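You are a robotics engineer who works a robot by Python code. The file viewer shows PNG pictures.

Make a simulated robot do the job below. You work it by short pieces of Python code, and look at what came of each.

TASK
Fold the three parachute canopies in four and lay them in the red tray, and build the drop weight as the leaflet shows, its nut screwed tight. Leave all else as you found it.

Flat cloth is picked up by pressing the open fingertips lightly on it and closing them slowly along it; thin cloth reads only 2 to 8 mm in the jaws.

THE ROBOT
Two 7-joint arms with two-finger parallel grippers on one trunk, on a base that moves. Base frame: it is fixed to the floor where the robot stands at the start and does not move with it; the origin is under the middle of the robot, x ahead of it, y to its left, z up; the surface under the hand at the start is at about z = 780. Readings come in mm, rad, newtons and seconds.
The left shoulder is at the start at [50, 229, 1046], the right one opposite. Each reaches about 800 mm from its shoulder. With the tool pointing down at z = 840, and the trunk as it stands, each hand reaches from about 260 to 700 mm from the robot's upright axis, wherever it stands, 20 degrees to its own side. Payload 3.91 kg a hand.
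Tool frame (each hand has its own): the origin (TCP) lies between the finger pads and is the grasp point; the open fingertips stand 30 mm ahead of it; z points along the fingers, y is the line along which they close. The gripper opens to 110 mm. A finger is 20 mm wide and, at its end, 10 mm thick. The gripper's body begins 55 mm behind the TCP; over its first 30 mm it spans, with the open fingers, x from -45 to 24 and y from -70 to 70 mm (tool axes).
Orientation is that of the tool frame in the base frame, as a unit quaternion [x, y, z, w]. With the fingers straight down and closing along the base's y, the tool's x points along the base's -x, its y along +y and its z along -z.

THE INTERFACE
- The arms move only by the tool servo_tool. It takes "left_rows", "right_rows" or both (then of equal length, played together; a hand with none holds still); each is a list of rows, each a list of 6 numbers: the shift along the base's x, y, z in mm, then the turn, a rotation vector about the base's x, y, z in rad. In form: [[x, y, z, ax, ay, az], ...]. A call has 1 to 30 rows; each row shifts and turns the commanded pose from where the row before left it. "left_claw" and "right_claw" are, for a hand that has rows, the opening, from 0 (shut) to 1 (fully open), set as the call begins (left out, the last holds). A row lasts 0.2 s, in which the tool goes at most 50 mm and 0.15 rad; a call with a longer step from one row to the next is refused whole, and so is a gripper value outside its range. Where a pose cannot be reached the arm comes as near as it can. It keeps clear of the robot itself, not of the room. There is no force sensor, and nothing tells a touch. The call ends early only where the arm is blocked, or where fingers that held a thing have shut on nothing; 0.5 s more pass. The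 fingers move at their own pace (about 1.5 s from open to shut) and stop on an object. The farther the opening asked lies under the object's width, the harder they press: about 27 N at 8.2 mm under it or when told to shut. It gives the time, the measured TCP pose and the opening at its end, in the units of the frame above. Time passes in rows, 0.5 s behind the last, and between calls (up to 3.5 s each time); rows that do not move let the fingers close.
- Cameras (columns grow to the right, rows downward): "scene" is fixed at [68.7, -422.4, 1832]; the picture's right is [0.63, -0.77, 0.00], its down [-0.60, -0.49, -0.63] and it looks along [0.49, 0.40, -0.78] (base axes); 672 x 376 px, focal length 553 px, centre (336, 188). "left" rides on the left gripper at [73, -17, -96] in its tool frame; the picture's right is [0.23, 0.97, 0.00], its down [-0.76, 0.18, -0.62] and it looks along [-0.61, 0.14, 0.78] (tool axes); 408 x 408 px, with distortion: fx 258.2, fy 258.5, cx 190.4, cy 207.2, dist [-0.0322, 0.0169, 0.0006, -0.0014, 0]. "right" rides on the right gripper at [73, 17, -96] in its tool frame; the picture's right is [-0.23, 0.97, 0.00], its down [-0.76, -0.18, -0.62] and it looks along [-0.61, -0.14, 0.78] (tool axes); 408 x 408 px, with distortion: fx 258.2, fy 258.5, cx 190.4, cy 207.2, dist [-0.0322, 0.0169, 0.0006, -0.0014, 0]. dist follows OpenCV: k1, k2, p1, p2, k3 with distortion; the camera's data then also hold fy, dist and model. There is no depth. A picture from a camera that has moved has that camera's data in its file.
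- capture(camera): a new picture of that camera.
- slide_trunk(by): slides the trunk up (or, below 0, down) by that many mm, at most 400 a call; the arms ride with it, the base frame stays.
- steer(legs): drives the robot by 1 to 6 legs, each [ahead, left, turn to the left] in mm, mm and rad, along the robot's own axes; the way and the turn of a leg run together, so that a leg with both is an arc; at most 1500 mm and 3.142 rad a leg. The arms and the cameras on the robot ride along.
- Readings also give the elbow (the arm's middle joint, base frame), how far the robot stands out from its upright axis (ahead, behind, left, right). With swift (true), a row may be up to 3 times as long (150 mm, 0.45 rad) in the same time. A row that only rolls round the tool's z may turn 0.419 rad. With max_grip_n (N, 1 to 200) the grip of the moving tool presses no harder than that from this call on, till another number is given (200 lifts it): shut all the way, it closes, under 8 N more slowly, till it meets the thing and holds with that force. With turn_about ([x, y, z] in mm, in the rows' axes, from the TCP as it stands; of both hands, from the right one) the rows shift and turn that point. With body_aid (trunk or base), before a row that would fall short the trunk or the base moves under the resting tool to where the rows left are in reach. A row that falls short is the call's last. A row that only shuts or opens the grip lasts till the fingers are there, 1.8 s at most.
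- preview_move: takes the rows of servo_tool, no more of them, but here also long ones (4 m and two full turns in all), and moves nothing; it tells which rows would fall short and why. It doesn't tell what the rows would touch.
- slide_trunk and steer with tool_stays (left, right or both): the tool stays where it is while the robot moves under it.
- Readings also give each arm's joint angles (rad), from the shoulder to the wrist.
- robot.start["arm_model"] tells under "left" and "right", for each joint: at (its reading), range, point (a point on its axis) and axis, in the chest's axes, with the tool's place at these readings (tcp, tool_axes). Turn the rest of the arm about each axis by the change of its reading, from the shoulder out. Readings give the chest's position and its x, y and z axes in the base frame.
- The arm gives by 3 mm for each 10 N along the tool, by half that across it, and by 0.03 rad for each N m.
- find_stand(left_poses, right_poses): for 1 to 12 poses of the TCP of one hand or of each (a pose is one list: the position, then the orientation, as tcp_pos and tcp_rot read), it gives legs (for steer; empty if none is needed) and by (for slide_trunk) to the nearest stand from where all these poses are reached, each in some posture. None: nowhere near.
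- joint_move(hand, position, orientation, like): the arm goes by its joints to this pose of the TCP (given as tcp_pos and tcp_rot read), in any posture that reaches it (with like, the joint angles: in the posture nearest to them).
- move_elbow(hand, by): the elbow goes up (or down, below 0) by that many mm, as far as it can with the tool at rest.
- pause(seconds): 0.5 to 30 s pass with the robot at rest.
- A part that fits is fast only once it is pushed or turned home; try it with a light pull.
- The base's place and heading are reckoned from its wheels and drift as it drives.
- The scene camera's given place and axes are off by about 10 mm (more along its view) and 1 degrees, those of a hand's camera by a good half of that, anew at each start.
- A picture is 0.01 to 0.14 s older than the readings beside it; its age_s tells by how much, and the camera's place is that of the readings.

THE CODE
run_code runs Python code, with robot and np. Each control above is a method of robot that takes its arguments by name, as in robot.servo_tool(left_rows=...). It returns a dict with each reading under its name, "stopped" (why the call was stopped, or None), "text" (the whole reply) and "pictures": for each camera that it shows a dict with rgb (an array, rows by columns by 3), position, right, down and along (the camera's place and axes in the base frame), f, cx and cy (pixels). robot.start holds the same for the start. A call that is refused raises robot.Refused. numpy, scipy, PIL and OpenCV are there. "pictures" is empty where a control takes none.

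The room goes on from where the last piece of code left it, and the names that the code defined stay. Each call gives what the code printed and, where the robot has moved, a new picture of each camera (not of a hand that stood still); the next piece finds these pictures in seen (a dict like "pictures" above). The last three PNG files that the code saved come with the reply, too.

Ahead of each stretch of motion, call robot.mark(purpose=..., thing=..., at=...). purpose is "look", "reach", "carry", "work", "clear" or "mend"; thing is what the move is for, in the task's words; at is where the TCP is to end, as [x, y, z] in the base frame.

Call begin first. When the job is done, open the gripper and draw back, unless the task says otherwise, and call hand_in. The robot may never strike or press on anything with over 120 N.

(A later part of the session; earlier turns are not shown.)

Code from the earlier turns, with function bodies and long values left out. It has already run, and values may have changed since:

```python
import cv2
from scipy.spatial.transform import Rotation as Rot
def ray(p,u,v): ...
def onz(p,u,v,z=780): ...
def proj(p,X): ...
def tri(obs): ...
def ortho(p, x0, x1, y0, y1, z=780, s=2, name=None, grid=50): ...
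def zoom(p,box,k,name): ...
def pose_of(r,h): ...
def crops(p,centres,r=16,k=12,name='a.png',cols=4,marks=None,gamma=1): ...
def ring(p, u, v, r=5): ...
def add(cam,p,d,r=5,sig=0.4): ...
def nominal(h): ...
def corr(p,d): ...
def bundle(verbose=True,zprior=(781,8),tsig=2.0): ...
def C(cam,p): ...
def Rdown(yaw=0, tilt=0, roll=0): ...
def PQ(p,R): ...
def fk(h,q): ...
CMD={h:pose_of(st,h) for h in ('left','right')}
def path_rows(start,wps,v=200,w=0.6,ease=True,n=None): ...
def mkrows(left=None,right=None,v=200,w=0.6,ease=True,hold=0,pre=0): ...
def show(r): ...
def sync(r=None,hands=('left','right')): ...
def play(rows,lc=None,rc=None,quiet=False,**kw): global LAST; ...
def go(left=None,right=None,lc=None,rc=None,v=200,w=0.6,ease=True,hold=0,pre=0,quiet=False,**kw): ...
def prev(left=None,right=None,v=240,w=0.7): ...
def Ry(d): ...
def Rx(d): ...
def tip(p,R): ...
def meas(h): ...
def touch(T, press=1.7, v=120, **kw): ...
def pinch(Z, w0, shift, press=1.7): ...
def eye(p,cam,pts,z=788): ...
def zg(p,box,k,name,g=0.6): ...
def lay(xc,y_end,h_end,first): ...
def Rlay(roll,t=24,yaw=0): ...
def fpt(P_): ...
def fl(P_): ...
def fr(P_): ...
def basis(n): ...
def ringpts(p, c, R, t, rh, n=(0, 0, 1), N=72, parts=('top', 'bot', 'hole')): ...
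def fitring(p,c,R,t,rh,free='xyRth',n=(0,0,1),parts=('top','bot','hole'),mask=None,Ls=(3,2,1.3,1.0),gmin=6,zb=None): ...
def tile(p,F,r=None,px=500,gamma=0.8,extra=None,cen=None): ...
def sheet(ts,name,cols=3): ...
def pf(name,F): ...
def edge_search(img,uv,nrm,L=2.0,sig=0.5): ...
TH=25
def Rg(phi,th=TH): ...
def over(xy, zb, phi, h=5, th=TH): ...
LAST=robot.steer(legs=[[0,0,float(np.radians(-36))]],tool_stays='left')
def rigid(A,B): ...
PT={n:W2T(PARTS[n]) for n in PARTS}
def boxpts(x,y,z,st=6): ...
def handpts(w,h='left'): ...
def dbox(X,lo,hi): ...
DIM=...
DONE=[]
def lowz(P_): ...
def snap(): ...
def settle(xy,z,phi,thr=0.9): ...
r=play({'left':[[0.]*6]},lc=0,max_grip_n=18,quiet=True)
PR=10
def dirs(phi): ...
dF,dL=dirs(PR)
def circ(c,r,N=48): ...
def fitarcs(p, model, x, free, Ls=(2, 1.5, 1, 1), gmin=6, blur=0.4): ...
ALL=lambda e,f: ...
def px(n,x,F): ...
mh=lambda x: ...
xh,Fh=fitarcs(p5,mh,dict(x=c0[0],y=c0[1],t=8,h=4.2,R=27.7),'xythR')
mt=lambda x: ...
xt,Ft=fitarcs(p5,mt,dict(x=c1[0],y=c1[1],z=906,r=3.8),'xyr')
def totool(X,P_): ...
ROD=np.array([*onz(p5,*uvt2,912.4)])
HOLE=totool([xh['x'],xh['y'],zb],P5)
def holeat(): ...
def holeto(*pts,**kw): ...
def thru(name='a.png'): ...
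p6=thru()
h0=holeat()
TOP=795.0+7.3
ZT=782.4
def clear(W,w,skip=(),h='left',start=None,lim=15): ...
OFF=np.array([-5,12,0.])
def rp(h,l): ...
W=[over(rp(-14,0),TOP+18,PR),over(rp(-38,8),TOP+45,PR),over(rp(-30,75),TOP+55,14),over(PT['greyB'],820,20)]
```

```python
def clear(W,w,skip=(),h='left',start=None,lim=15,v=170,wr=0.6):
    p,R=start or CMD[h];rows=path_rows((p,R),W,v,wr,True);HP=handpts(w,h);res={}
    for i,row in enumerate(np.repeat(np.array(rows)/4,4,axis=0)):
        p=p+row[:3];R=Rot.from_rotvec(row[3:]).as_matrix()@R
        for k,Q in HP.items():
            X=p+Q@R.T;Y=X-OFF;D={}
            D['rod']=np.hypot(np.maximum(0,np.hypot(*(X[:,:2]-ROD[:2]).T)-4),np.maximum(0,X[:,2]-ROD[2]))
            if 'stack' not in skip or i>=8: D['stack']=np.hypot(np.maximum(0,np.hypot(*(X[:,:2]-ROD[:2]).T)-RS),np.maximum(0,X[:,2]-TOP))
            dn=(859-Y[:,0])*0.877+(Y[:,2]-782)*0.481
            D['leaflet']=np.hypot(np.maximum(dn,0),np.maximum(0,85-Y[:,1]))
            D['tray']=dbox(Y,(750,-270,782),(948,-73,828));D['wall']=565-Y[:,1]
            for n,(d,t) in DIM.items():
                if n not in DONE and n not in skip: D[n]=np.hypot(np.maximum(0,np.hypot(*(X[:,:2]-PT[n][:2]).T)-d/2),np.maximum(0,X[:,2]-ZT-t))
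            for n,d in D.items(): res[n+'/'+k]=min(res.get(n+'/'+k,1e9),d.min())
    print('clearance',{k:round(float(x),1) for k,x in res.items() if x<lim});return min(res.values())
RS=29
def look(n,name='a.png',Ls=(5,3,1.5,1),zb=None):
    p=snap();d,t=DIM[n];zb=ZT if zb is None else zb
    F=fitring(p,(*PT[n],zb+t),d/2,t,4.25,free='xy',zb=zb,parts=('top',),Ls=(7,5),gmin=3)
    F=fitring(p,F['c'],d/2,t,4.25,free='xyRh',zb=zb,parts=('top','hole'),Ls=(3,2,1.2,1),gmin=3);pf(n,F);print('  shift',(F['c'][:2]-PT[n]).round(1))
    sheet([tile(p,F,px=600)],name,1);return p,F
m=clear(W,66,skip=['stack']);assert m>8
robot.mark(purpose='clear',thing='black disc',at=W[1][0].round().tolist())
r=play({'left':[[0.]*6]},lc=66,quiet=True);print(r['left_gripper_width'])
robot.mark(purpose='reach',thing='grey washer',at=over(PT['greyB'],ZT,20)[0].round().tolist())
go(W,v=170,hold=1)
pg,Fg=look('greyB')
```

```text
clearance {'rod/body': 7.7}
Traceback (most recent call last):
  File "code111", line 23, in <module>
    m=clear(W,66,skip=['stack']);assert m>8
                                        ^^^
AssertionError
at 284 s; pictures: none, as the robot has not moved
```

```python
robot.mark(purpose='clear',thing='black disc',at=W[1][0].round().tolist())
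r=play({'left':[[0.]*6]},lc=66,quiet=True);print(r['left_gripper_width'])
robot.mark(purpose='reach',thing='grey washer',at=over(PT['greyB'],ZT,20)[0].round().tolist())
go(W,v=170,hold=1)
pg,Fg=look('greyB')
```

```text
66.0
t=287.0 
 L tcp [795.7 440.4 851.2] err [-0.   0.  -0.2] rot 0.004 w 66.1 elbow [423. 439. 991.] q [2.24, 1.87, -2.06, 1.4, -2.0, 1.31, 0.52]
 R tcp [ 352.8 -398.9  989.6] err [-0.1  0.   0. ] rot 0.000 w 85.2 elbow [  50. -528. 1073.] q [1.68, 0.99, -1.26, 2.06, -1.43, 1.66, 0.4] 
 base [124.6, -2.3, -0.599] out [480.0, 300.0, 790.0, 540.0] chest z 1046.0
greyB c [805.24, 441.94, 789.4] D 41.51 t 7.00 hole 8.43 rms 0.06 {'top': 58, 'hole': 36}
  shift [ 1.4 -1.4]
at 287 s; pictures: scene, left, a.png
```

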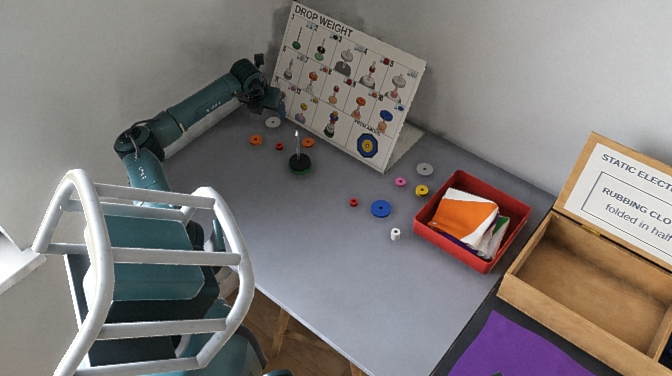

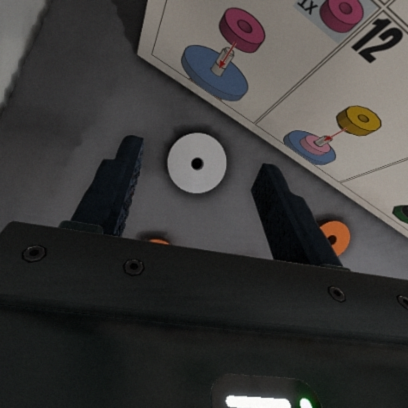

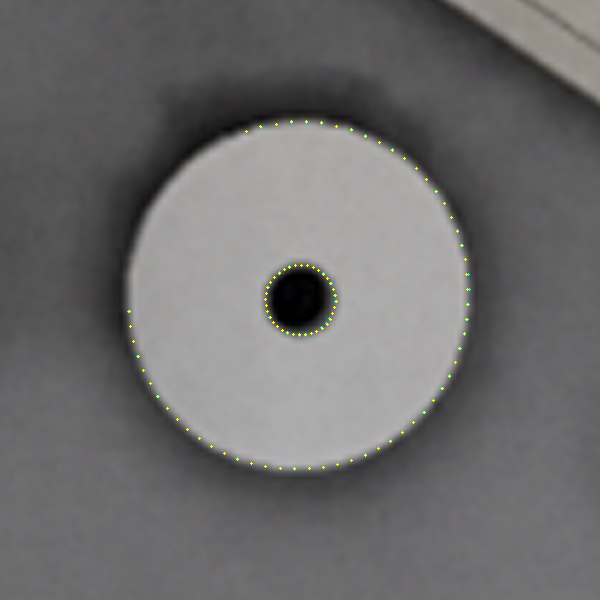

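```python
def pick(n,xy,phi,z=None,force=18):
    global ZT
    z=(ZT-1.6) if z is None else z
    go([over(xy,ZT+DIM[n][1]+4,phi),over(xy,z,phi)],v=70,hold=1,quiet=True)
    for it in range(3):
        e=lowz(pose_of(LAST,'left'))-z;print('low corner',round(z+e,2),'err',round(e,2))
        if e>0.9: break
        z-=1.5;go([over(xy,z,phi)],v=25,hold=1,quiet=True)
    r=play({'left':[[0.]*6]},lc=0,max_grip_n=force,quiet=True);print('width',r['left_gripper_width'])
    assert abs(r['left_gripper_width']-DIM[n][0]+1.5)<3.5
    DONE.append(n)
def inhand(p,n,phi=None):
    P_=pose_of(LAST,'left');zb=lowz(P_);d,t=DIM[n];low=P_[0]+P_[1]@[-10,0,30]
    f_=P_[1][:2,0]/np.linalg.norm(P_[1][:2,0]);l_=np.array([-f_[1],f_[0]])
    c0=low[:2]+5*f_
    side=lambda e:np.abs(e[:,:2]@l_)<(0.85 if d>30 else 0.7)
    m0=lambda x:[(np.array([x['x'],x['y'],zb+x['t']]),x['R'],lambda e,f:(f<0.2)&side(e)),(np.array([x['x'],x['y'],zb]),x['R'],lambda e,f:(f>0.2)&side(e))]
    x,F=fitarcs(p,m0,dict(x=c0[0],y=c0[1],t=t,h=4.3,R=d/2),'xy',Ls=(5,3))
    m1=lambda x:[(np.array([x['x'],x['y'],zb+x['t']]),x['h'],lambda e,f:(f>0.1)|((f<-0.5)&(t>9))),(np.array([x['x'],x['y'],zb]),x['h'],lambda e,f:f<-0.4),(np.array([x['x'],x['y'],zb+x['t']]),x['R'],lambda e,f:(f<0)&side(e))]
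    x,F=fitarcs(p,m1,x,'xyhR',Ls=(2,1.2));x,F=fitarcs(p,m1,x,'xythR',Ls=(1,0.8));px(n,x,F)
    c=np.array([x['x'],x['y'],zb]);print('in hand h,lat',((c-low)[:2]@np.array([f_,l_]).T).round(2))
    return totool(c,P_),x,F
def findtip(p,guess=None,L0=5):
    c=ROD if guess is None else guess
    mt=lambda x:[(np.array([x['x'],x['y'],ROD[2]]),x['r'],lambda e,f:f<0.2)]
    x,F=fitarcs(p,mt,dict(x=c[0],y=c[1],r=3.5),'xy',Ls=(L0,3));x,F=fitarcs(p,mt,x,'xyr',Ls=(1.5,1));px('tip',x,F);print('  vs last',(F['c']-ROD).round(2));return x,F
def measure(n):
    global pm,Hm,xh,Fh,xt,Ft
    pm=snap();Hm,xh,Fh=inhand(pm,n);xt,Ft=findtip(pm);uv=proj(pm,Ft['c'])[0]
    sheet([tile(pm,Fh,r=14,gamma=0.7),tile(pm,Fh,r=max(30,DIM[n][0]*1.1),gamma=0.7),tile(pm,Ft,r=14),tile(pm,None,r=14,cen=uv,gamma=1.5),tile(pm,None,r=45,cen=uv,gamma=0.7),tile(pm,None,r=14,cen=proj(pm,Fh['c'])[0],gamma=0.7)],'a.png')
PT['greyB']=Fg['c'][:2]
pick('greyB',PT['greyB'],20)
W=[over(PT['greyB']+[-3,-2],815,20),over((765,380),900,16),over(rp(-32,12),921,PR)]
clear(W,41)
robot.mark(purpose='carry',thing='grey washer onto the rod',at=over(ROD[:2],TOP,PR)[0].round().tolist())
go(W,v=170,hold=1)
measure('greyB')
```

```text
low corner 781.39 err 0.59
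low corner 781.3 err 2.0
width 41.1
clearance {'rod/fing': 8.2}
t=292.4 
 L tcp [693.3 277.  952.7] err [-0.9 -0.3  0.3] rot 0.005 w 41.1 elbow [415. 441. 987.] q [2.28, 1.91, -1.82, 2.08, -1.93, 1.78, 0.86]
 R tcp [ 352.8 -398.9  989.6] err [-0.1  0.   0. ] rot 0.000 w 85.2 elbow [  50. -528. 1073.] q [1.68, 0.99, -1.26, 2.06, -1.43, 1.66, 0.4] 
 base [124.7, -2.3, -0.599] out [480.0, 300.0, 600.0, 540.0] chest z 1046.0
greyB {'x': 702.15, 'y': 277.6, 't': 0.18, 'h': 4.63, 'R': 21.74} rms 0.04
in hand h,lat [ 5.2 -1. ]
tip {'x': 738.63, 'y': 274.46, 'r': 3.45} rms 0.00
  vs last [2.3 1.9 0. ]
at 292 s; pictures: scene, left, a.png
```

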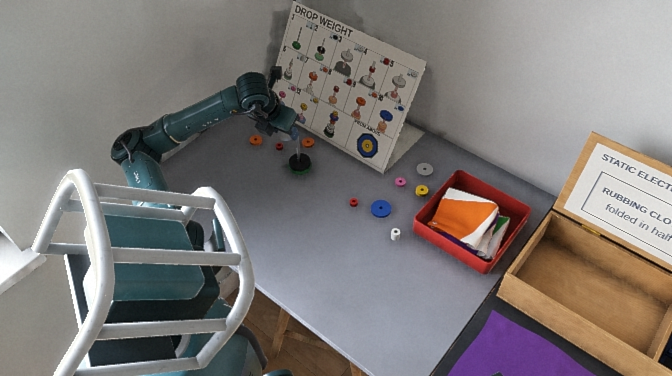

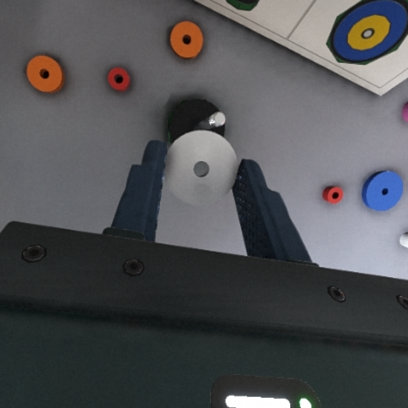

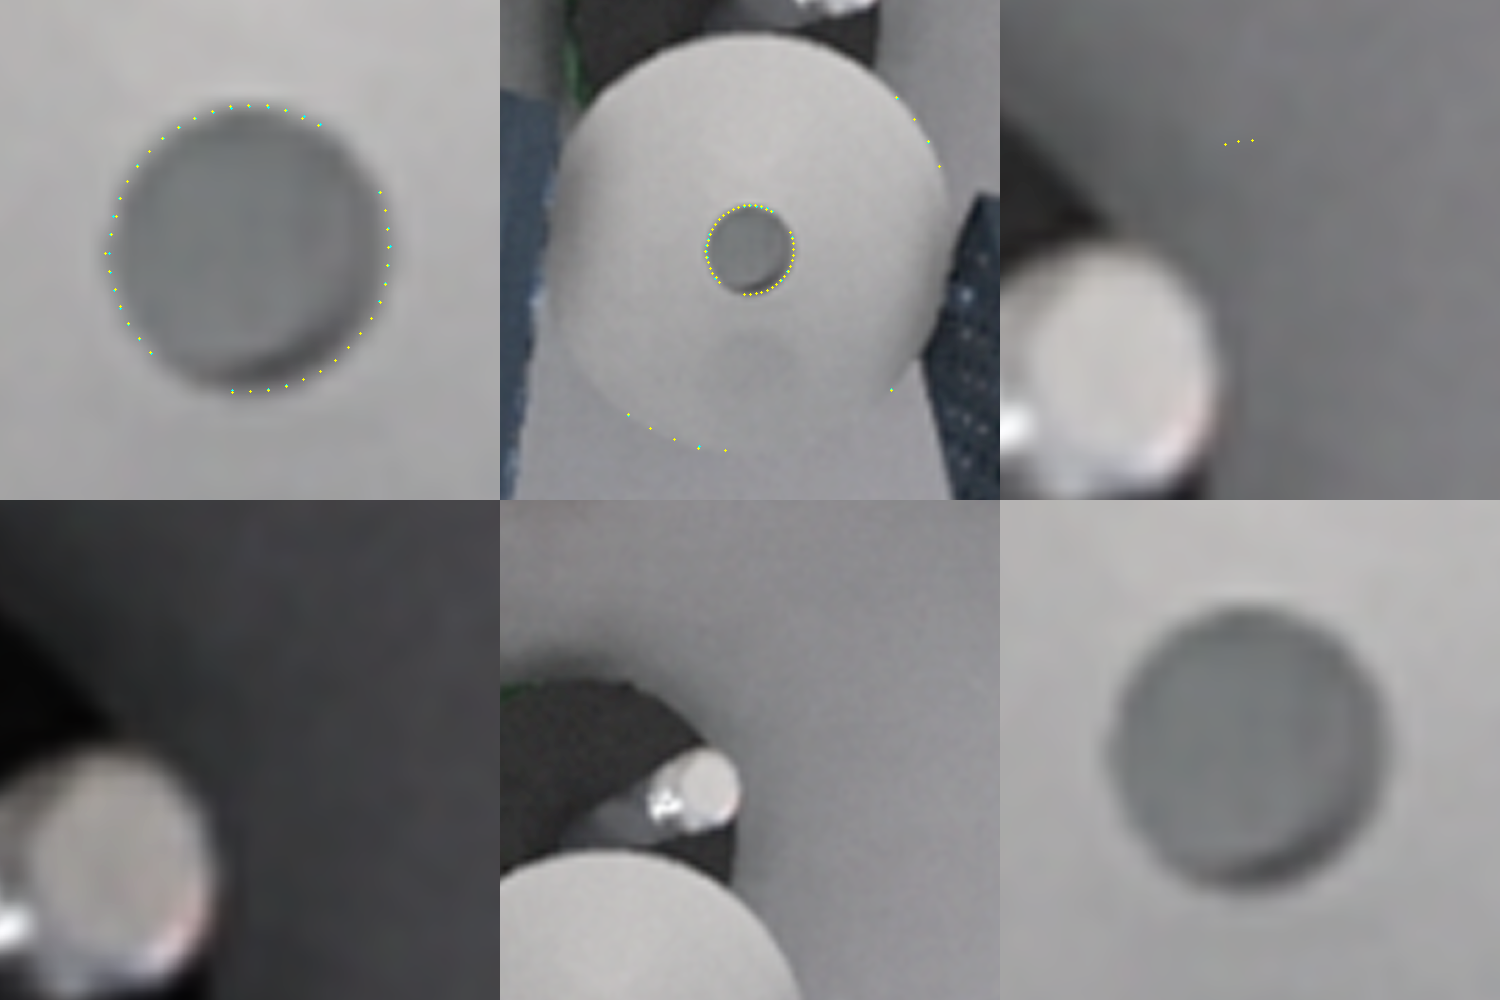

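```python
def inhand(p,n,g=None):
    P_=pose_of(LAST,'left');zb=lowz(P_);d,t=DIM[n];low=P_[0]+P_[1]@[-10,0,30]
    f_=P_[1][:2,0]/np.linalg.norm(P_[1][:2,0]);l_=np.array([-f_[1],f_[0]])
    c0=low[:2]+5*f_ if g is None else onz(p,*g,zb+t)[:2]
    side=lambda e:np.abs(e[:,:2]@l_)<(0.85 if d>30 else 0.7)
    m0=lambda x:[(np.array([x['x'],x['y'],zb+t]),x['h'],ALL)]
    best=None
    for dx in (-1.5,0,1.5):
        x,F=fitarcs(p,m0,dict(x=c0[0]+dx*f_[0],y=c0[1]+dx*f_[1],h=4.3,R=d/2),'xy',Ls=(3,2,1.2))
        sc=(F['E'][0][0]&(np.linalg.norm(F['E'][0][1]-proj(p,F['G'][0][0]),axis=1)<0.4)).sum()
        if best is None or sc>best[0]: best=(sc,x)
    m1=lambda x:m0(x)+[(np.array([x['x'],x['y'],zb+t]),x['R'],lambda e,f:(f<0)&side(e))]
    x,F=fitarcs(p,m1,best[1],'xyhR',Ls=(2,1.2,1));px(n,x,F)
    c=np.array([x['x'],x['y'],zb]);print('in hand h,lat',((c-low)[:2]@np.array([f_,l_]).T).round(2))
    return totool(c,P_),x,F
def findtip(p,uv=None,S_=14):
    if uv is None:   # brightest even disc near the expected place
        u0=proj(p,ROD)[0];r=2.8*258/np.linalg.norm(ROD-p['position']);a=p['rgb'].astype(float).min(2)
        yy,xx=np.mgrid[-10:11,-10:11];rr=np.hypot(xx,yy);K=(rr<=r)/(rr<=r).sum()
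        m=cv2.filter2D(a,-1,K);sd=np.sqrt(np.maximum(cv2.filter2D(a*a,-1,K)-m*m,0));K2=((rr>r+2)&(rr<r+4)).astype(float);o=cv2.filter2D(a,-1,K2/K2.sum())
        sc=m-o-1.5*sd;Y,X=np.mgrid[:408,:408];sc[np.hypot(X-u0[0],Y-u0[1])>S_]=-1e9;k=np.unravel_index(sc.argmax(),sc.shape);uv=(k[1],k[0])
    c=onz(p,*uv,ROD[2])
    mt=lambda x:[(np.array([x['x'],x['y'],ROD[2]]),x['r'],lambda e,f:f<0.1)]
    x,F=fitarcs(p,mt,dict(x=c[0],y=c[1],r=3.4),'xy',Ls=(2,1.2));x,F=fitarcs(p,mt,x,'xyr',Ls=(1,1));px('tip',x,F);print('  vs last',(F['c']-ROD).round(2));return x,F
def measure(n,g=None,uv=None):
    global pm,Hm,xh,Fh,xt,Ft
    pm=snap();Hm,xh,Fh=inhand(pm,n,g);xt,Ft=findtip(pm,uv);uv=proj(pm,Ft['c'])[0]
    sheet([tile(pm,Fh,r=14,gamma=0.7),tile(pm,Fh,r=max(30,DIM[n][0]*1.1),gamma=0.7),tile(pm,Ft,r=14),tile(pm,None,r=14,cen=proj(pm,Fh['c'])[0],gamma=0.7),tile(pm,None,r=45,cen=uv,gamma=0.7),tile(pm,None,r=14,cen=uv,gamma=1.5)],'a.png')
measure('greyB')
for n,uv in [('orB',(44,74)),('redB',(118,79)),('orA',(186,39)),('blue',(384,191)),('redA',(335,196))]:
    d,t=DIM[n];F=fitring(pm,onz(pm,*uv,782.4+t),d/2,t,4.2,free='xyRh',zb=782.4,parts=('top','hole'),Ls=(2,1.5,1,1),gmin=3);print(n,(F['c'][:2]-PT[n]).round(1))
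```

```text
greyB {'x': 702.43, 'y': 278.73, 'h': 4.41, 'R': 20.79} rms 0.05
in hand h,lat [5.7 0. ]
tip {'x': 732.89, 'y': 277.74, 'r': 4.02} rms 0.05
  vs last [-3.4  5.2  0. ]
orB [-0.4 -0.3]
redB [-0.6  0.1]
orA [-0.9 -0. ]
blue [-1.1  0.5]
redA [-1.   0.5]
at 292 s; pictures: a.png
```

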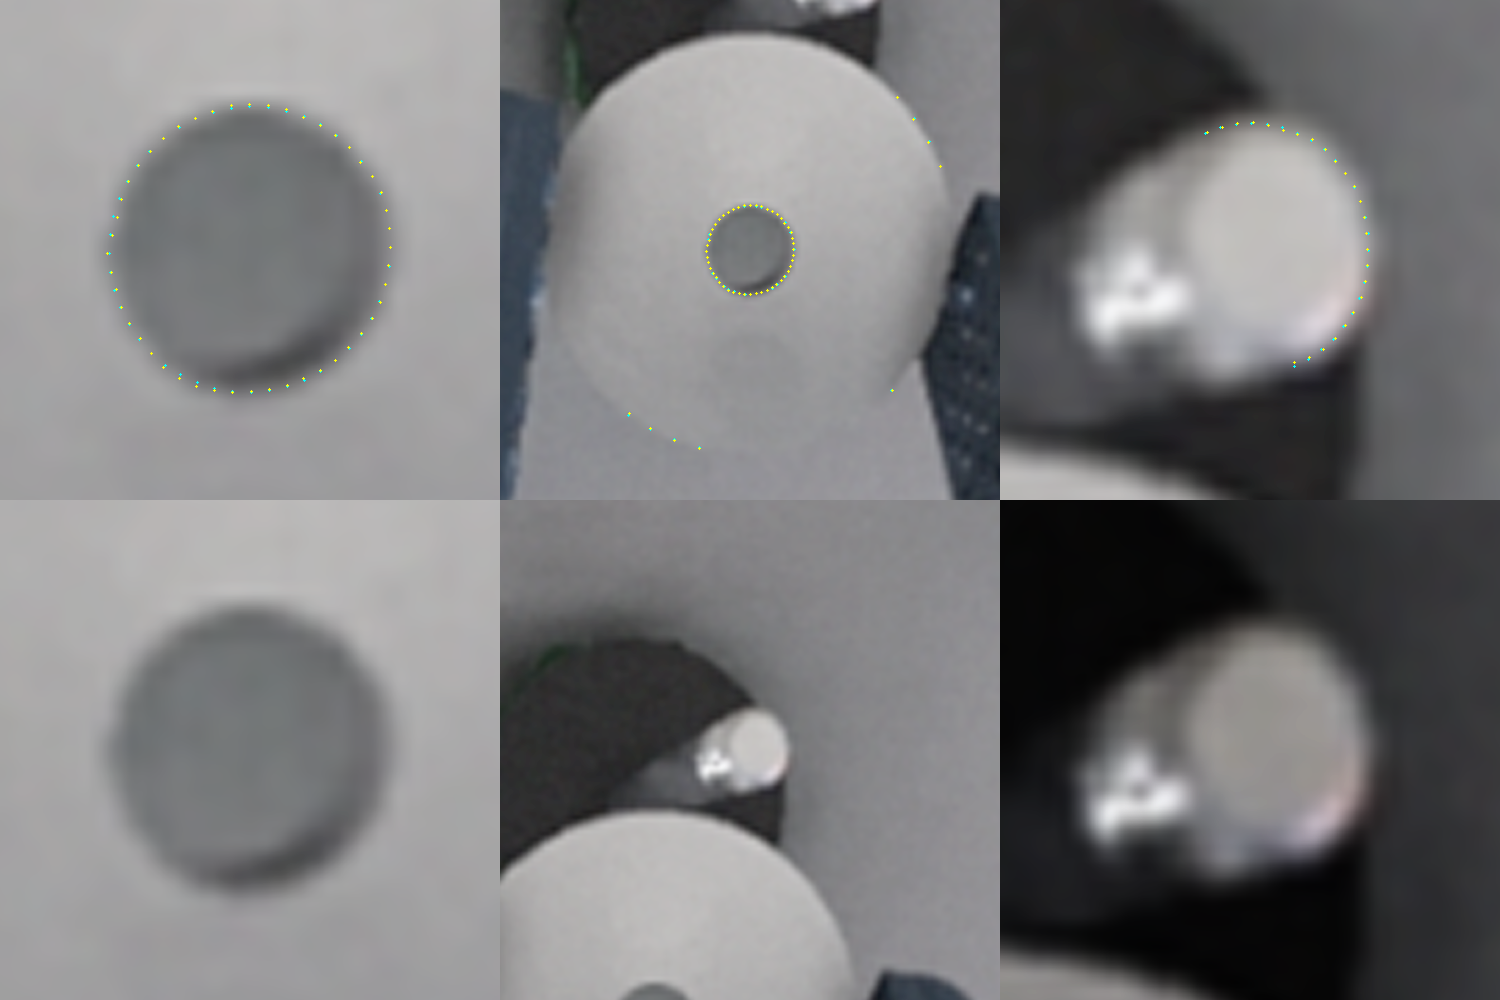

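```python
def findtip(p,uv=None,S_=22):
    if uv is None:   # brightest even disc near the expected place
        u0=proj(p,ROD)[0];r=2.8*258/np.linalg.norm(ROD-p['position']);a=p['rgb'].astype(float).min(2)
        yy,xx=np.mgrid[-10:11,-10:11];rr=np.hypot(xx,yy);K=(rr<=r)/(rr<=r).sum()
        m=cv2.filter2D(a,-1,K);sd=np.sqrt(np.maximum(cv2.filter2D(a*a,-1,K)-m*m,0));K2=((rr>r+2)&(rr<r+4)).astype(float);o=cv2.filter2D(a,-1,K2/K2.sum())
        sc=m-o-1.5*sd;Y,X=np.mgrid[:408,:408];sc[np.hypot(X-u0[0],Y-u0[1])>S_]=-1e9;k=np.unravel_index(sc.argmax(),sc.shape);uv=(k[1],k[0])
    c=onz(p,*uv,ROD[2])
    mt=lambda x:[(np.array([x['x'],x['y'],ROD[2]-3]),x['r'],lambda e,f:f<0.1)]
    x,F=fitarcs(p,mt,dict(x=c[0],y=c[1],r=4.0),'xy',Ls=(2,1.2,1));px('tip',x,F);print('  vs last',(F['c']-ROD)[:2].round(2),'flat centre guess',c.round(1));return x,F
xt,Ft=findtip(pm)
def align():
    global ROD,HOLE,pt_
    ROD=np.array([xt['x'],xt['y'],ROD[2]]);HOLE=Hm
    holeto((*ROD[:2],ROD[2]+3.2),v=90,hold=1,quiet=True);print('hole-tip',(holeat()-ROD).round(2));pt_=thru('b.png')
def thru(name='a.png'):
    p=snap();h=holeat();ex=np.vstack([circ(h,4.3,36)[0],circ(ROD,3.0,18)[0]]);uv=proj(p,h)[0]
    a=p['rgb'][int(uv[1])-9:int(uv[1])+10,int(uv[0])-9:int(uv[0])+10].astype(float);q=dict(p);lo,hi=np.percentile(a,2),np.percentile(a,90)
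    q['rgb']=np.clip((p['rgb']-lo)/(hi-lo)*255,0,255).astype(np.uint8)
    sheet([tile(p,None,r=14,cen=uv,px=560,gamma=0.8),tile(q,None,r=14,cen=uv,px=560,gamma=0.8),tile(q,None,r=14,cen=uv,px=560,gamma=0.8,extra=ex)],name);return p
align()
```

```text
tip {'x': 733.43, 'y': 277.2, 'r': 4.0} rms 0.09
  vs last [-2.9  4.7] flat centre guess [733.5 277.4 912.4]
hole-tip [0.6 0.2 3.2]
at 294 s; pictures: scene, left, b.png
```

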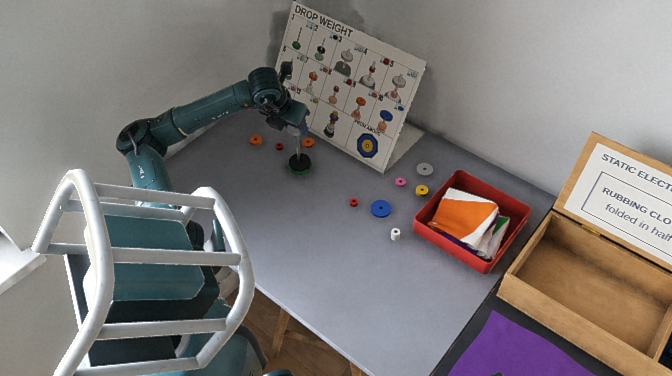

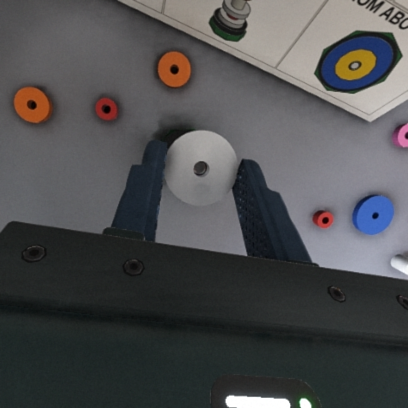

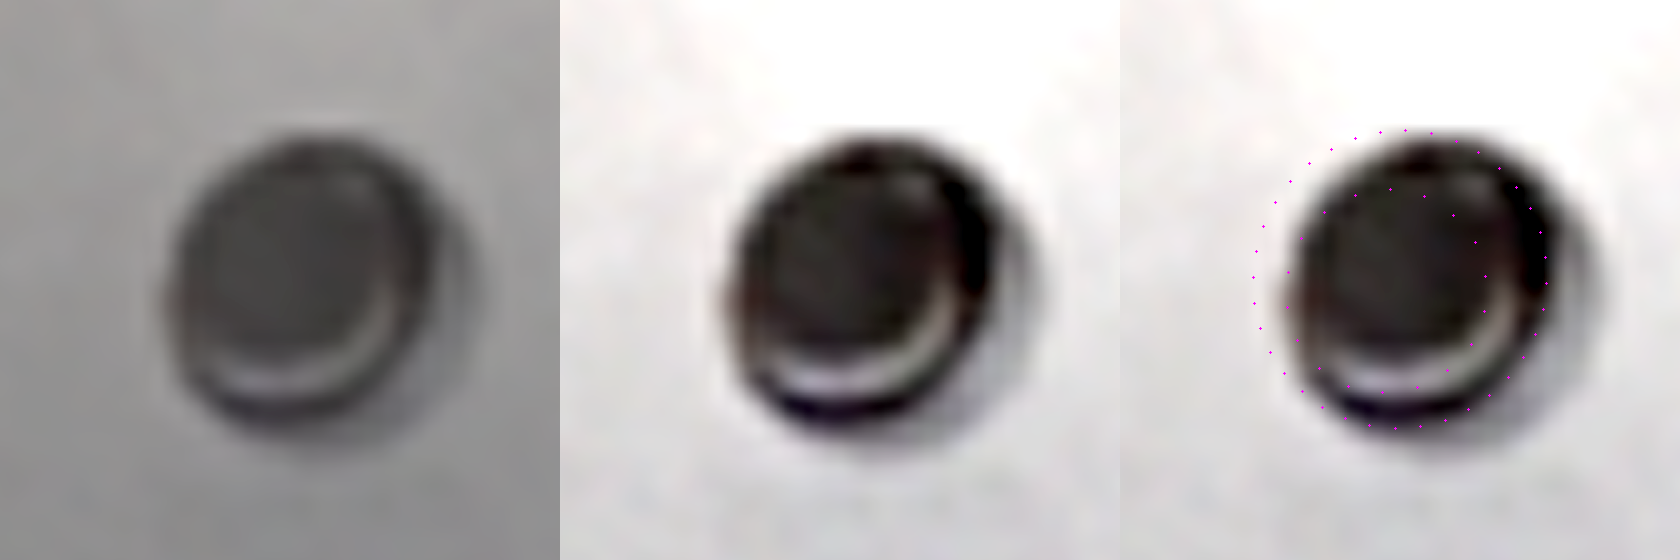

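```python
def rimfit(p,n):
    d,t=DIM[n];h=holeat();P_=pose_of(LAST,'left');f_=P_[1][:2,0]/np.linalg.norm(P_[1][:2,0]);l_=np.array([-f_[1],f_[0]])
    side=lambda e:np.abs(e[:,:2]@l_)<(0.85 if d>30 else 0.7)
    m0=lambda x:[(np.array([x['x'],x['y'],h[2]+t]),xh['R'],lambda e,f:(f<0.2)&side(e)),(np.array([x['x'],x['y'],h[2]]),xh['R'],lambda e,f:(f>0.2)&side(e))]
    x,F=fitarcs(p,m0,dict(x=h[0],y=h[1]),'xy',Ls=(2,1.2));return np.array([x['x'],x['y']])-h[:2]
def thread(n,dxy=(0,0),zend=None,first=13):
    global pi_
    h0=holeat();e0=meas('left')[2]-CMD['left'][0][2];a=rimfit(pt_,n);w0=LAST['left_gripper_width']
    holeto((h0[0]+dxy[0],h0[1]+dxy[1],ROD[2]-first),v=24,hold=0,quiet=True)
    pi_=thru('b.png');e=meas('left')[2]-CMD['left'][0][2]-e0;b=rimfit(pi_,n)
    print('err z',round(e,2),'shift in fingers',(b-a).round(2),'w',w0,LAST['left_gripper_width'])
    assert e<2.2 and np.abs(b-a).max()<0.8
    h0=holeat();holeto((h0[0],h0[1],TOP+0.3 if zend is None else zend),v=80,hold=1);print('hole',holeat().round(2))
thread('greyB')
```

```text
err z -0.42 shift in fingers [-0.3  0.2] w 41.1 41.1
t=296.8 
 L tcp [725.  275.7 836.7] err [-0.2 -0.1  2.5] rot 0.010 w 41.1 elbow [408. 444. 988.] q [2.16, 1.92, -2.13, 2.0, -2.1, 1.38, 0.92]
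 R tcp [ 352.5 -398.9  989.6] err [-0.4  0.   0. ] rot 0.000 w 85.2 elbow [  50. -528. 1074.] q [1.68, 0.99, -1.26, 2.06, -1.43, 1.66, 0.4] 
 base [124.7, -2.3, -0.599] out [480.0, 300.0, 610.0, 550.0] chest z 1046.6
hole [734.4 277.6 805.4]
at 297 s; pictures: scene, left, b.png
```

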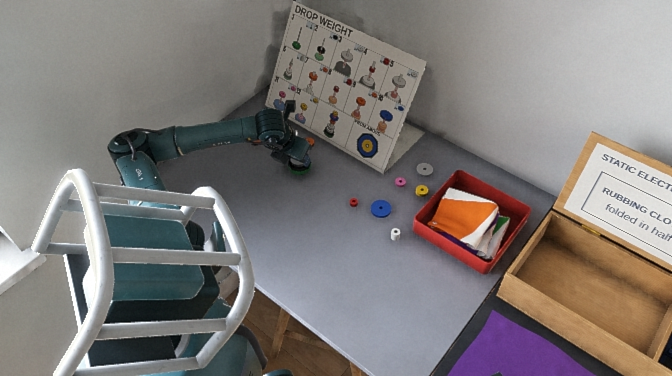

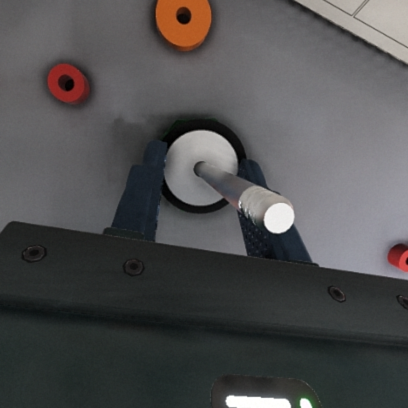

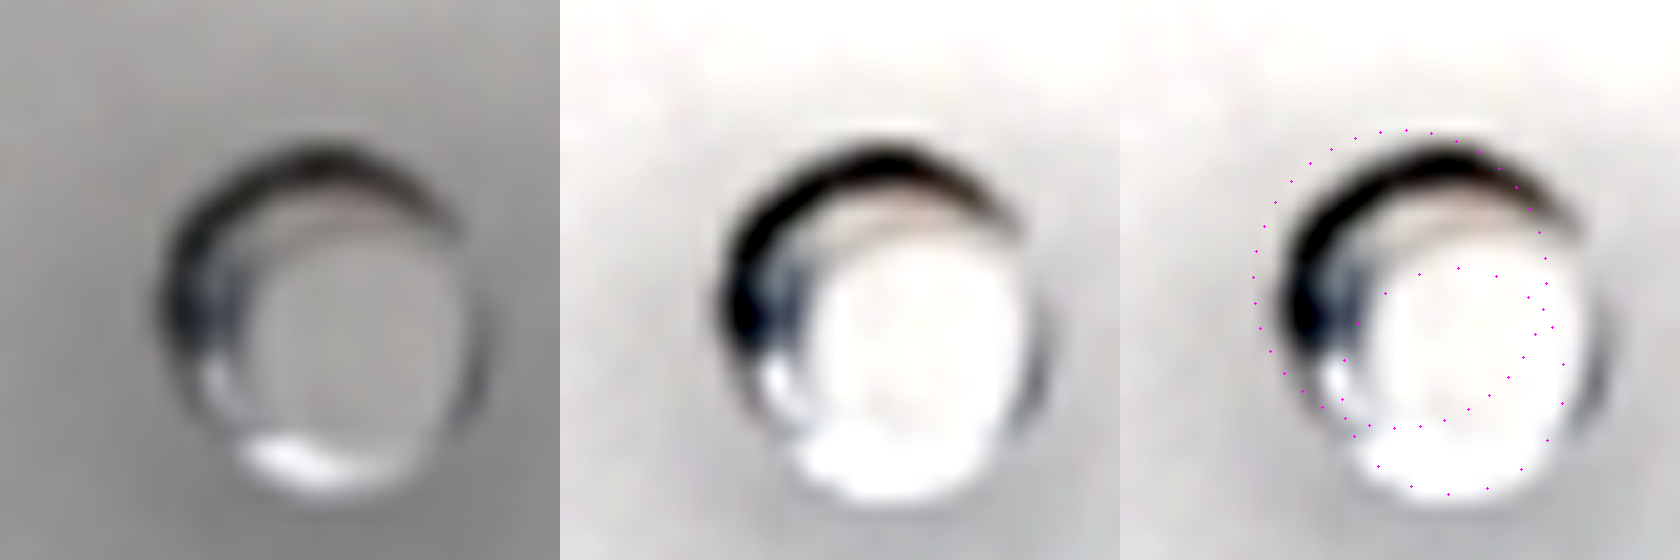

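```python
pb=snap();print('tip close up',onz(pb,280,217,ROD[2]).round(2))
ROD[:2]=holeat()[:2];TOP=805.2+8
def leave(n,nxt,phi,W,w,thing,v=170):
    m=clear(W,w,skip=['stack'],v=v);assert m>4
    robot.mark(purpose='clear',thing=NAME[n],at=W[1][0].round().tolist())
    r=play({'left':[[0.]*6]},lc=w,quiet=True);print('open',r['left_gripper_width'])
    robot.mark(purpose='reach',thing=NAME[nxt],at=over(PT[nxt],ZT,phi)[0].round().tolist())
    go(W,v=v,hold=1)
NAME=dict(black='black disc',greyA='grey washer',greyB='grey washer',redA='red spacer',redB='red spacer',white='white spacer',orA='orange disc',orB='orange disc',blue='blue disc',pink='pink ring',nut='yellow nut')
W=[over(rp(-16,0),TOP+28,PR),over(rp(-50,0),TOP+66,PR),over(rp(-60,-45),TOP+72,5),over((712,140),852,-8),over(PT['redA'],822,-15)]
leave('greyB','redA',-15,W,54,'')
pg,Fg=look('redA')
print('green in scene');zoom(seen['scene'] if False else robot.capture(camera='scene')['pictures']['scene'],(270,120,330,180),12,'b.png')
```

```text
tip close up [735.2 276.9 912.4]
clearance {'rod/body': 8.4}
open 53.9
t=300.0 
 L tcp [718.4  99.1 853.2] err [-0.4  0.4 -0.2] rot 0.003 w 54.1 elbow [ 508.  387. 1057.] q [2.01, 1.48, -2.1, 2.06, -1.94, 1.22, 1.0]
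 R tcp [ 352.9 -398.8  989.6] err [0.  0.1 0. ] rot 0.000 w 85.2 elbow [  50. -528. 1073.] q [1.68, 0.99, -1.26, 2.06, -1.43, 1.66, 0.4] 
 base [124.7, -2.3, -0.599] out [480.0, 300.0, 600.0, 540.0] chest z 1046.2
redA c [729.1, 96.42, 793.4] D 15.20 t 11.00 hole 13.70 rms 0.16 {'top': 22, 'hole': 19}
  shift [ 2. -0.]
green in scene
at 300 s; pictures: scene, left, a.png, b.png
```

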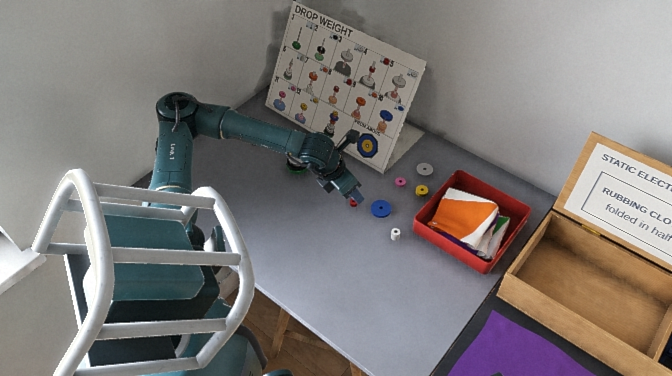

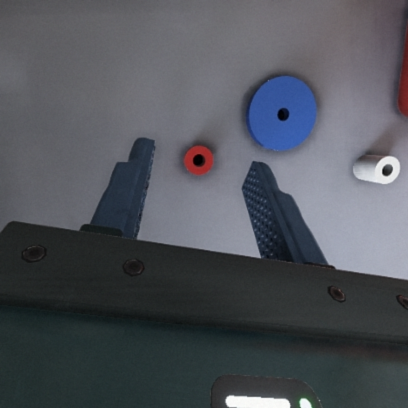

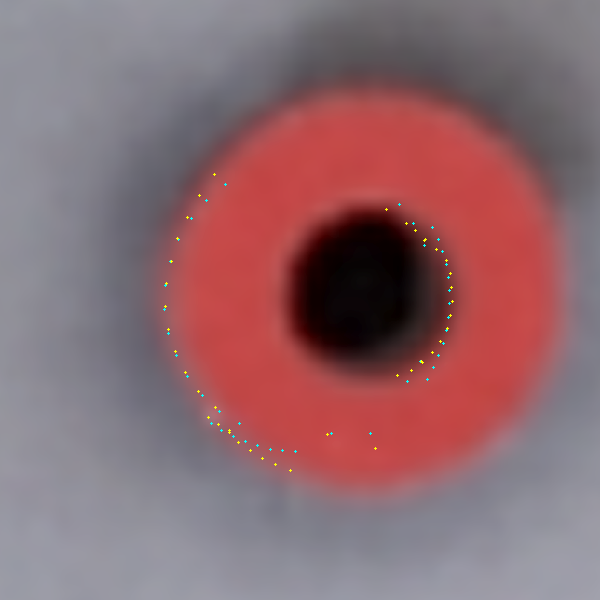

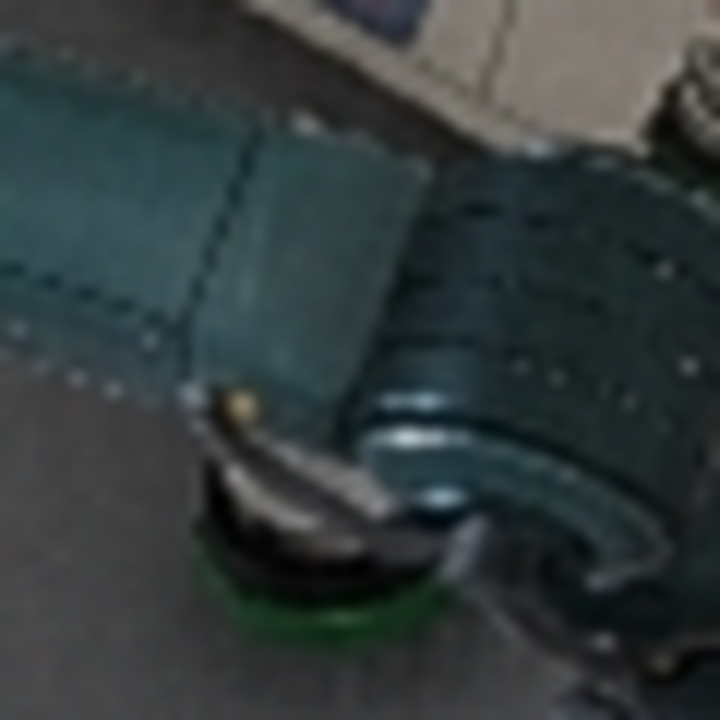

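```python
def look(n,name='c.png',zb=None,p=None,S_=14,fit_t=False):
    p=p or snap();d,t=DIM[n];zb=ZT if zb is None else zb
    c=np.array([*PT[n],zb+t]);u0=proj(p,c)[0];r=4.0*258/np.linalg.norm(c-p['position']);a=p['rgb'].astype(float).max(2)
    yy,xx=np.mgrid[-14:15,-14:15];rr=np.hypot(xx,yy);K=(rr<=r-1).astype(float);K2=((rr>r+1)&(rr<r+4)).astype(float)
    sc=cv2.filter2D(a,-1,K2/K2.sum()-K/K.sum());Y,X=np.mgrid[:408,:408];sc[np.hypot(X-u0[0],Y-u0[1])>S_]=-1e9;k=np.unravel_index(sc.argmax(),sc.shape)
    F=fitring(p,onz(p,k[1],k[0],zb+t),d/2,t,4.25,free='xyRh'+('t' if fit_t else ''),zb=zb,parts=('top','hole')+(('bot',) if fit_t else ()),Ls=(2,1.5,1.2,1),gmin=3);pf(n,F);print('  shift',(F['c'][:2]-PT[n]).round(1))
    if name: sheet([tile(p,F,px=500)],name,1)
    return p,F
def pick(n,xy,phi,z=None,force=18,lc=None,th=TH,h=5):
    z=(ZT-1.8) if z is None else z
    go([over(xy,ZT+DIM[n][1]+4,phi,h,th),over(xy,z,phi,h,th)],v=70,hold=1,quiet=True,lc=lc)
    for it in range(3):
        e=lowz(pose_of(LAST,'left'))-z;print('low corner',round(z+e,2),'err',round(e,2))
        if e>0.55: break
        z-=1.5;go([over(xy,z,phi,h,th)],v=25,hold=1,quiet=True)
    r=play({'left':[[0.]*6]},lc=0,max_grip_n=force,quiet=True);print('width',r['left_gripper_width'])
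    assert abs(r['left_gripper_width']-DIM[n][0]+1)<3.5
    DONE.append(n)
pg,Fg=look('redA');PT['redA']=Fg['c'][:2];assert Fg['rms']<0.15 and abs(2*Fg['R']-19.5)<1.5
_,Fw=look('white',None,p=pg,fit_t=True,S_=20);_,Fb=look('blue',None,p=pg,fit_t=True)
pick('redA',PT['redA'],-15,lc=34)
W=[over(PT['redA']+[-2,2],815,-15),over((705,175),900,-2),over(rp(-26,-14),923,PR)]
assert clear(W,20)>6
robot.mark(purpose='carry',thing='red spacer onto the rod',at=over(ROD[:2],TOP,PR)[0].round().tolist())
go(W,v=170,hold=1)
measure('redA')
```

```text
redA c [729.22, 92.89, 793.4] D 19.68 t 11.00 hole 8.37 rms 0.08 {'top': 45, 'hole': 36}
  shift [ 2.1 -3.6]
white c [715.0, -40.14, 804.3] D 19.58 t 21.90 hole 8.26 rms 0.08 {'top': 65, 'hole': 36, 'bot': 31}
  shift [ 0.5 -6.1]
blue c [756.85, 31.91, 790.2] D 48.95 t 7.80 hole 8.40 rms 0.07 {'top': 63, 'hole': 36, 'bot': 15}
  shift [ 2.3 -4. ]
low corner 782.28 err 1.68
width 18.9
clearance {'blue/fing': 14.1}
t=304.5 
 L tcp [702.3 258.7 954.9] err [-0.4  0.9  0.5] rot 0.004 w 18.9 elbow [ 429.  438. 1005.] q [2.2, 1.84, -1.8, 2.07, -1.9, 1.74, 0.92]
 R tcp [ 352.6 -398.8  989.3] err [-0.3  0.1 -0.3] rot 0.000 w 85.2 elbow [  50. -528. 1073.] q [1.68, 0.99, -1.26, 2.06, -1.43, 1.66, 0.4] 
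 base [124.7, -2.3, -0.599] out [480.0, 300.0, 590.0, 540.0] chest z 1046.1
redA {'x': 711.57, 'y': 260.35, 'h': 4.5, 'R': 9.73} rms 0.07
in hand h,lat [ 5.8 -0. ]
tip {'x': 723.84, 'y': 274.29, 'r': 4.0} rms 0.20
  vs last [-10.5  -3.3] flat centre guess [722.8 274.  912.4]
at 305 s; pictures: scene, left, c.png, a.png
```

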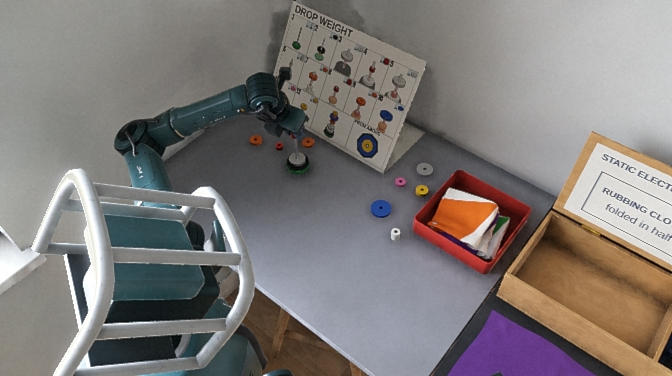

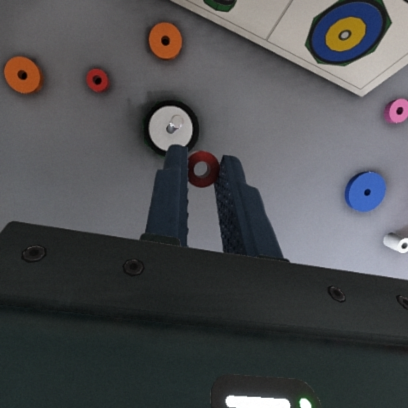

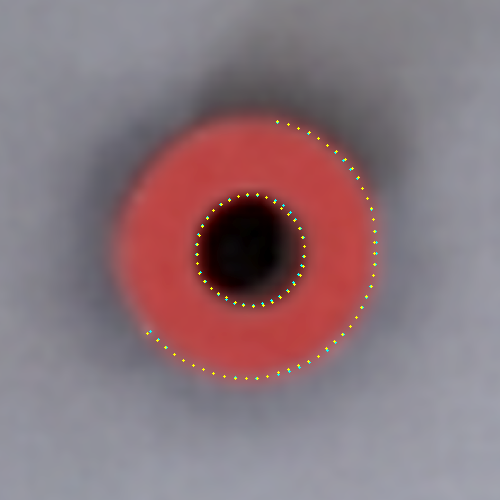

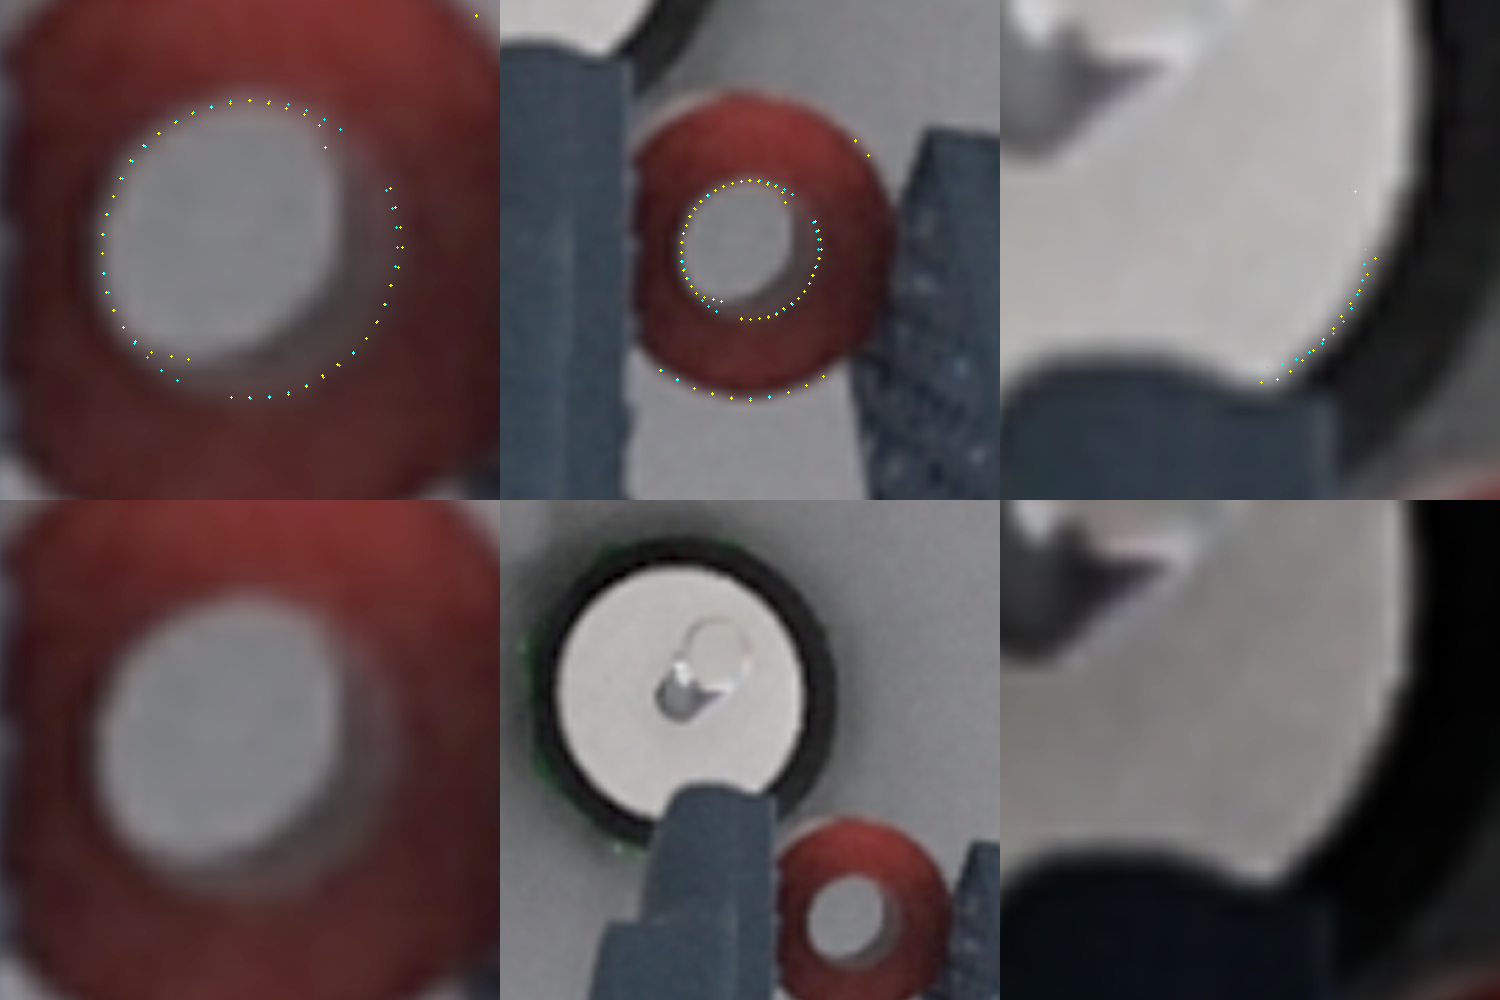

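```python
def stretch(p,uv,r=9,lo=3,hi=99):
    a=p['rgb'][int(uv[1])-r:int(uv[1])+r+1,int(uv[0])-r:int(uv[0])+r+1].astype(float);q=dict(p);l,h=np.percentile(a,lo),np.percentile(a,hi)
    q['rgb']=np.clip((p['rgb']-l)/(h-l)*255,0,255).astype(np.uint8);return q
uv=proj(pm,Ft['c'])[0]+[-5.8,-16.9]
def showtip(uv,name='a.png'):
    c=onz(pm,*uv,ROD[2]);ex=np.vstack([circ(c,3.0,16)[0],circ(c-[0,0,3],4.0,32)[0],c]);q=stretch(pm,uv,7,8,99)
    sheet([tile(q,None,r=14,cen=uv,px=700,gamma=1.2),tile(q,None,r=14,cen=uv,px=700,gamma=1.2,extra=ex)],name,2);print('tip',c.round(2),'vs last',(c-ROD).round(2));return c
c=showtip(uv)
F=fitring(pm,onz(pm,170.5,128.5,813),20.7,8,4.3,free='xyR',parts=('top',),Ls=(3,2,1.2),gmin=20);pf('washer on rod',F)
for n in ['orB','redB','orA','blue']: look(n,None,p=pm)
```

```text
tip [731.6 281.2 912.4] vs last [-2.8  3.7  0. ]
washer on rod c [731.2, 283.0, 813.0] D 42.13 t 8.00 hole 8.60 rms 0.05 {'top': 63}
orB c [726.16, 432.68, 790.4] D 31.95 t 8.00 hole 8.47 rms 0.04 {'top': 61, 'hole': 36}
  shift [-0.3  0. ]
redB c [748.61, 365.8, 793.4] D 19.90 t 11.00 hole 8.30 rms 0.07 {'top': 59, 'hole': 36}
  shift [-0.3  0.1]
orA c [808.29, 317.21, 790.4] D 31.72 t 8.00 hole 8.44 rms 0.06 {'top': 54, 'hole': 36}
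  shift [-0.4 -0.1]
blue c [753.92, 35.73, 790.4] D 48.77 t 8.00 hole 8.09 rms 0.05 {'top': 63, 'hole': 36}
  shift [-0.6 -0.1]
at 305 s; pictures: a.png
```

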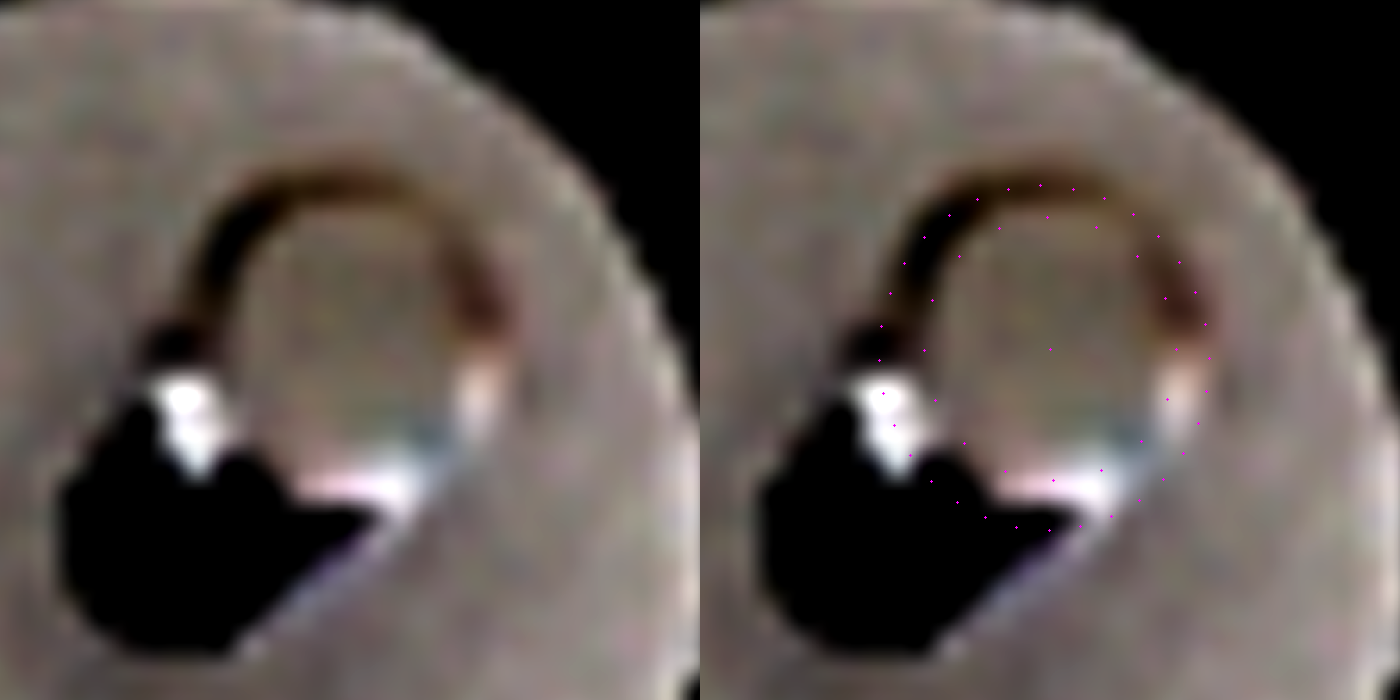

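```python
c=onz(pm,*(uv+[-0.2,-0.5]),ROD[2]);xt=dict(x=c[0],y=c[1]);print(c)
align()
```

```text
[731.8 281.5 912.4]
hole-tip [ 0.  -0.2  2.7]
at 306 s; pictures: scene, left, b.png
```

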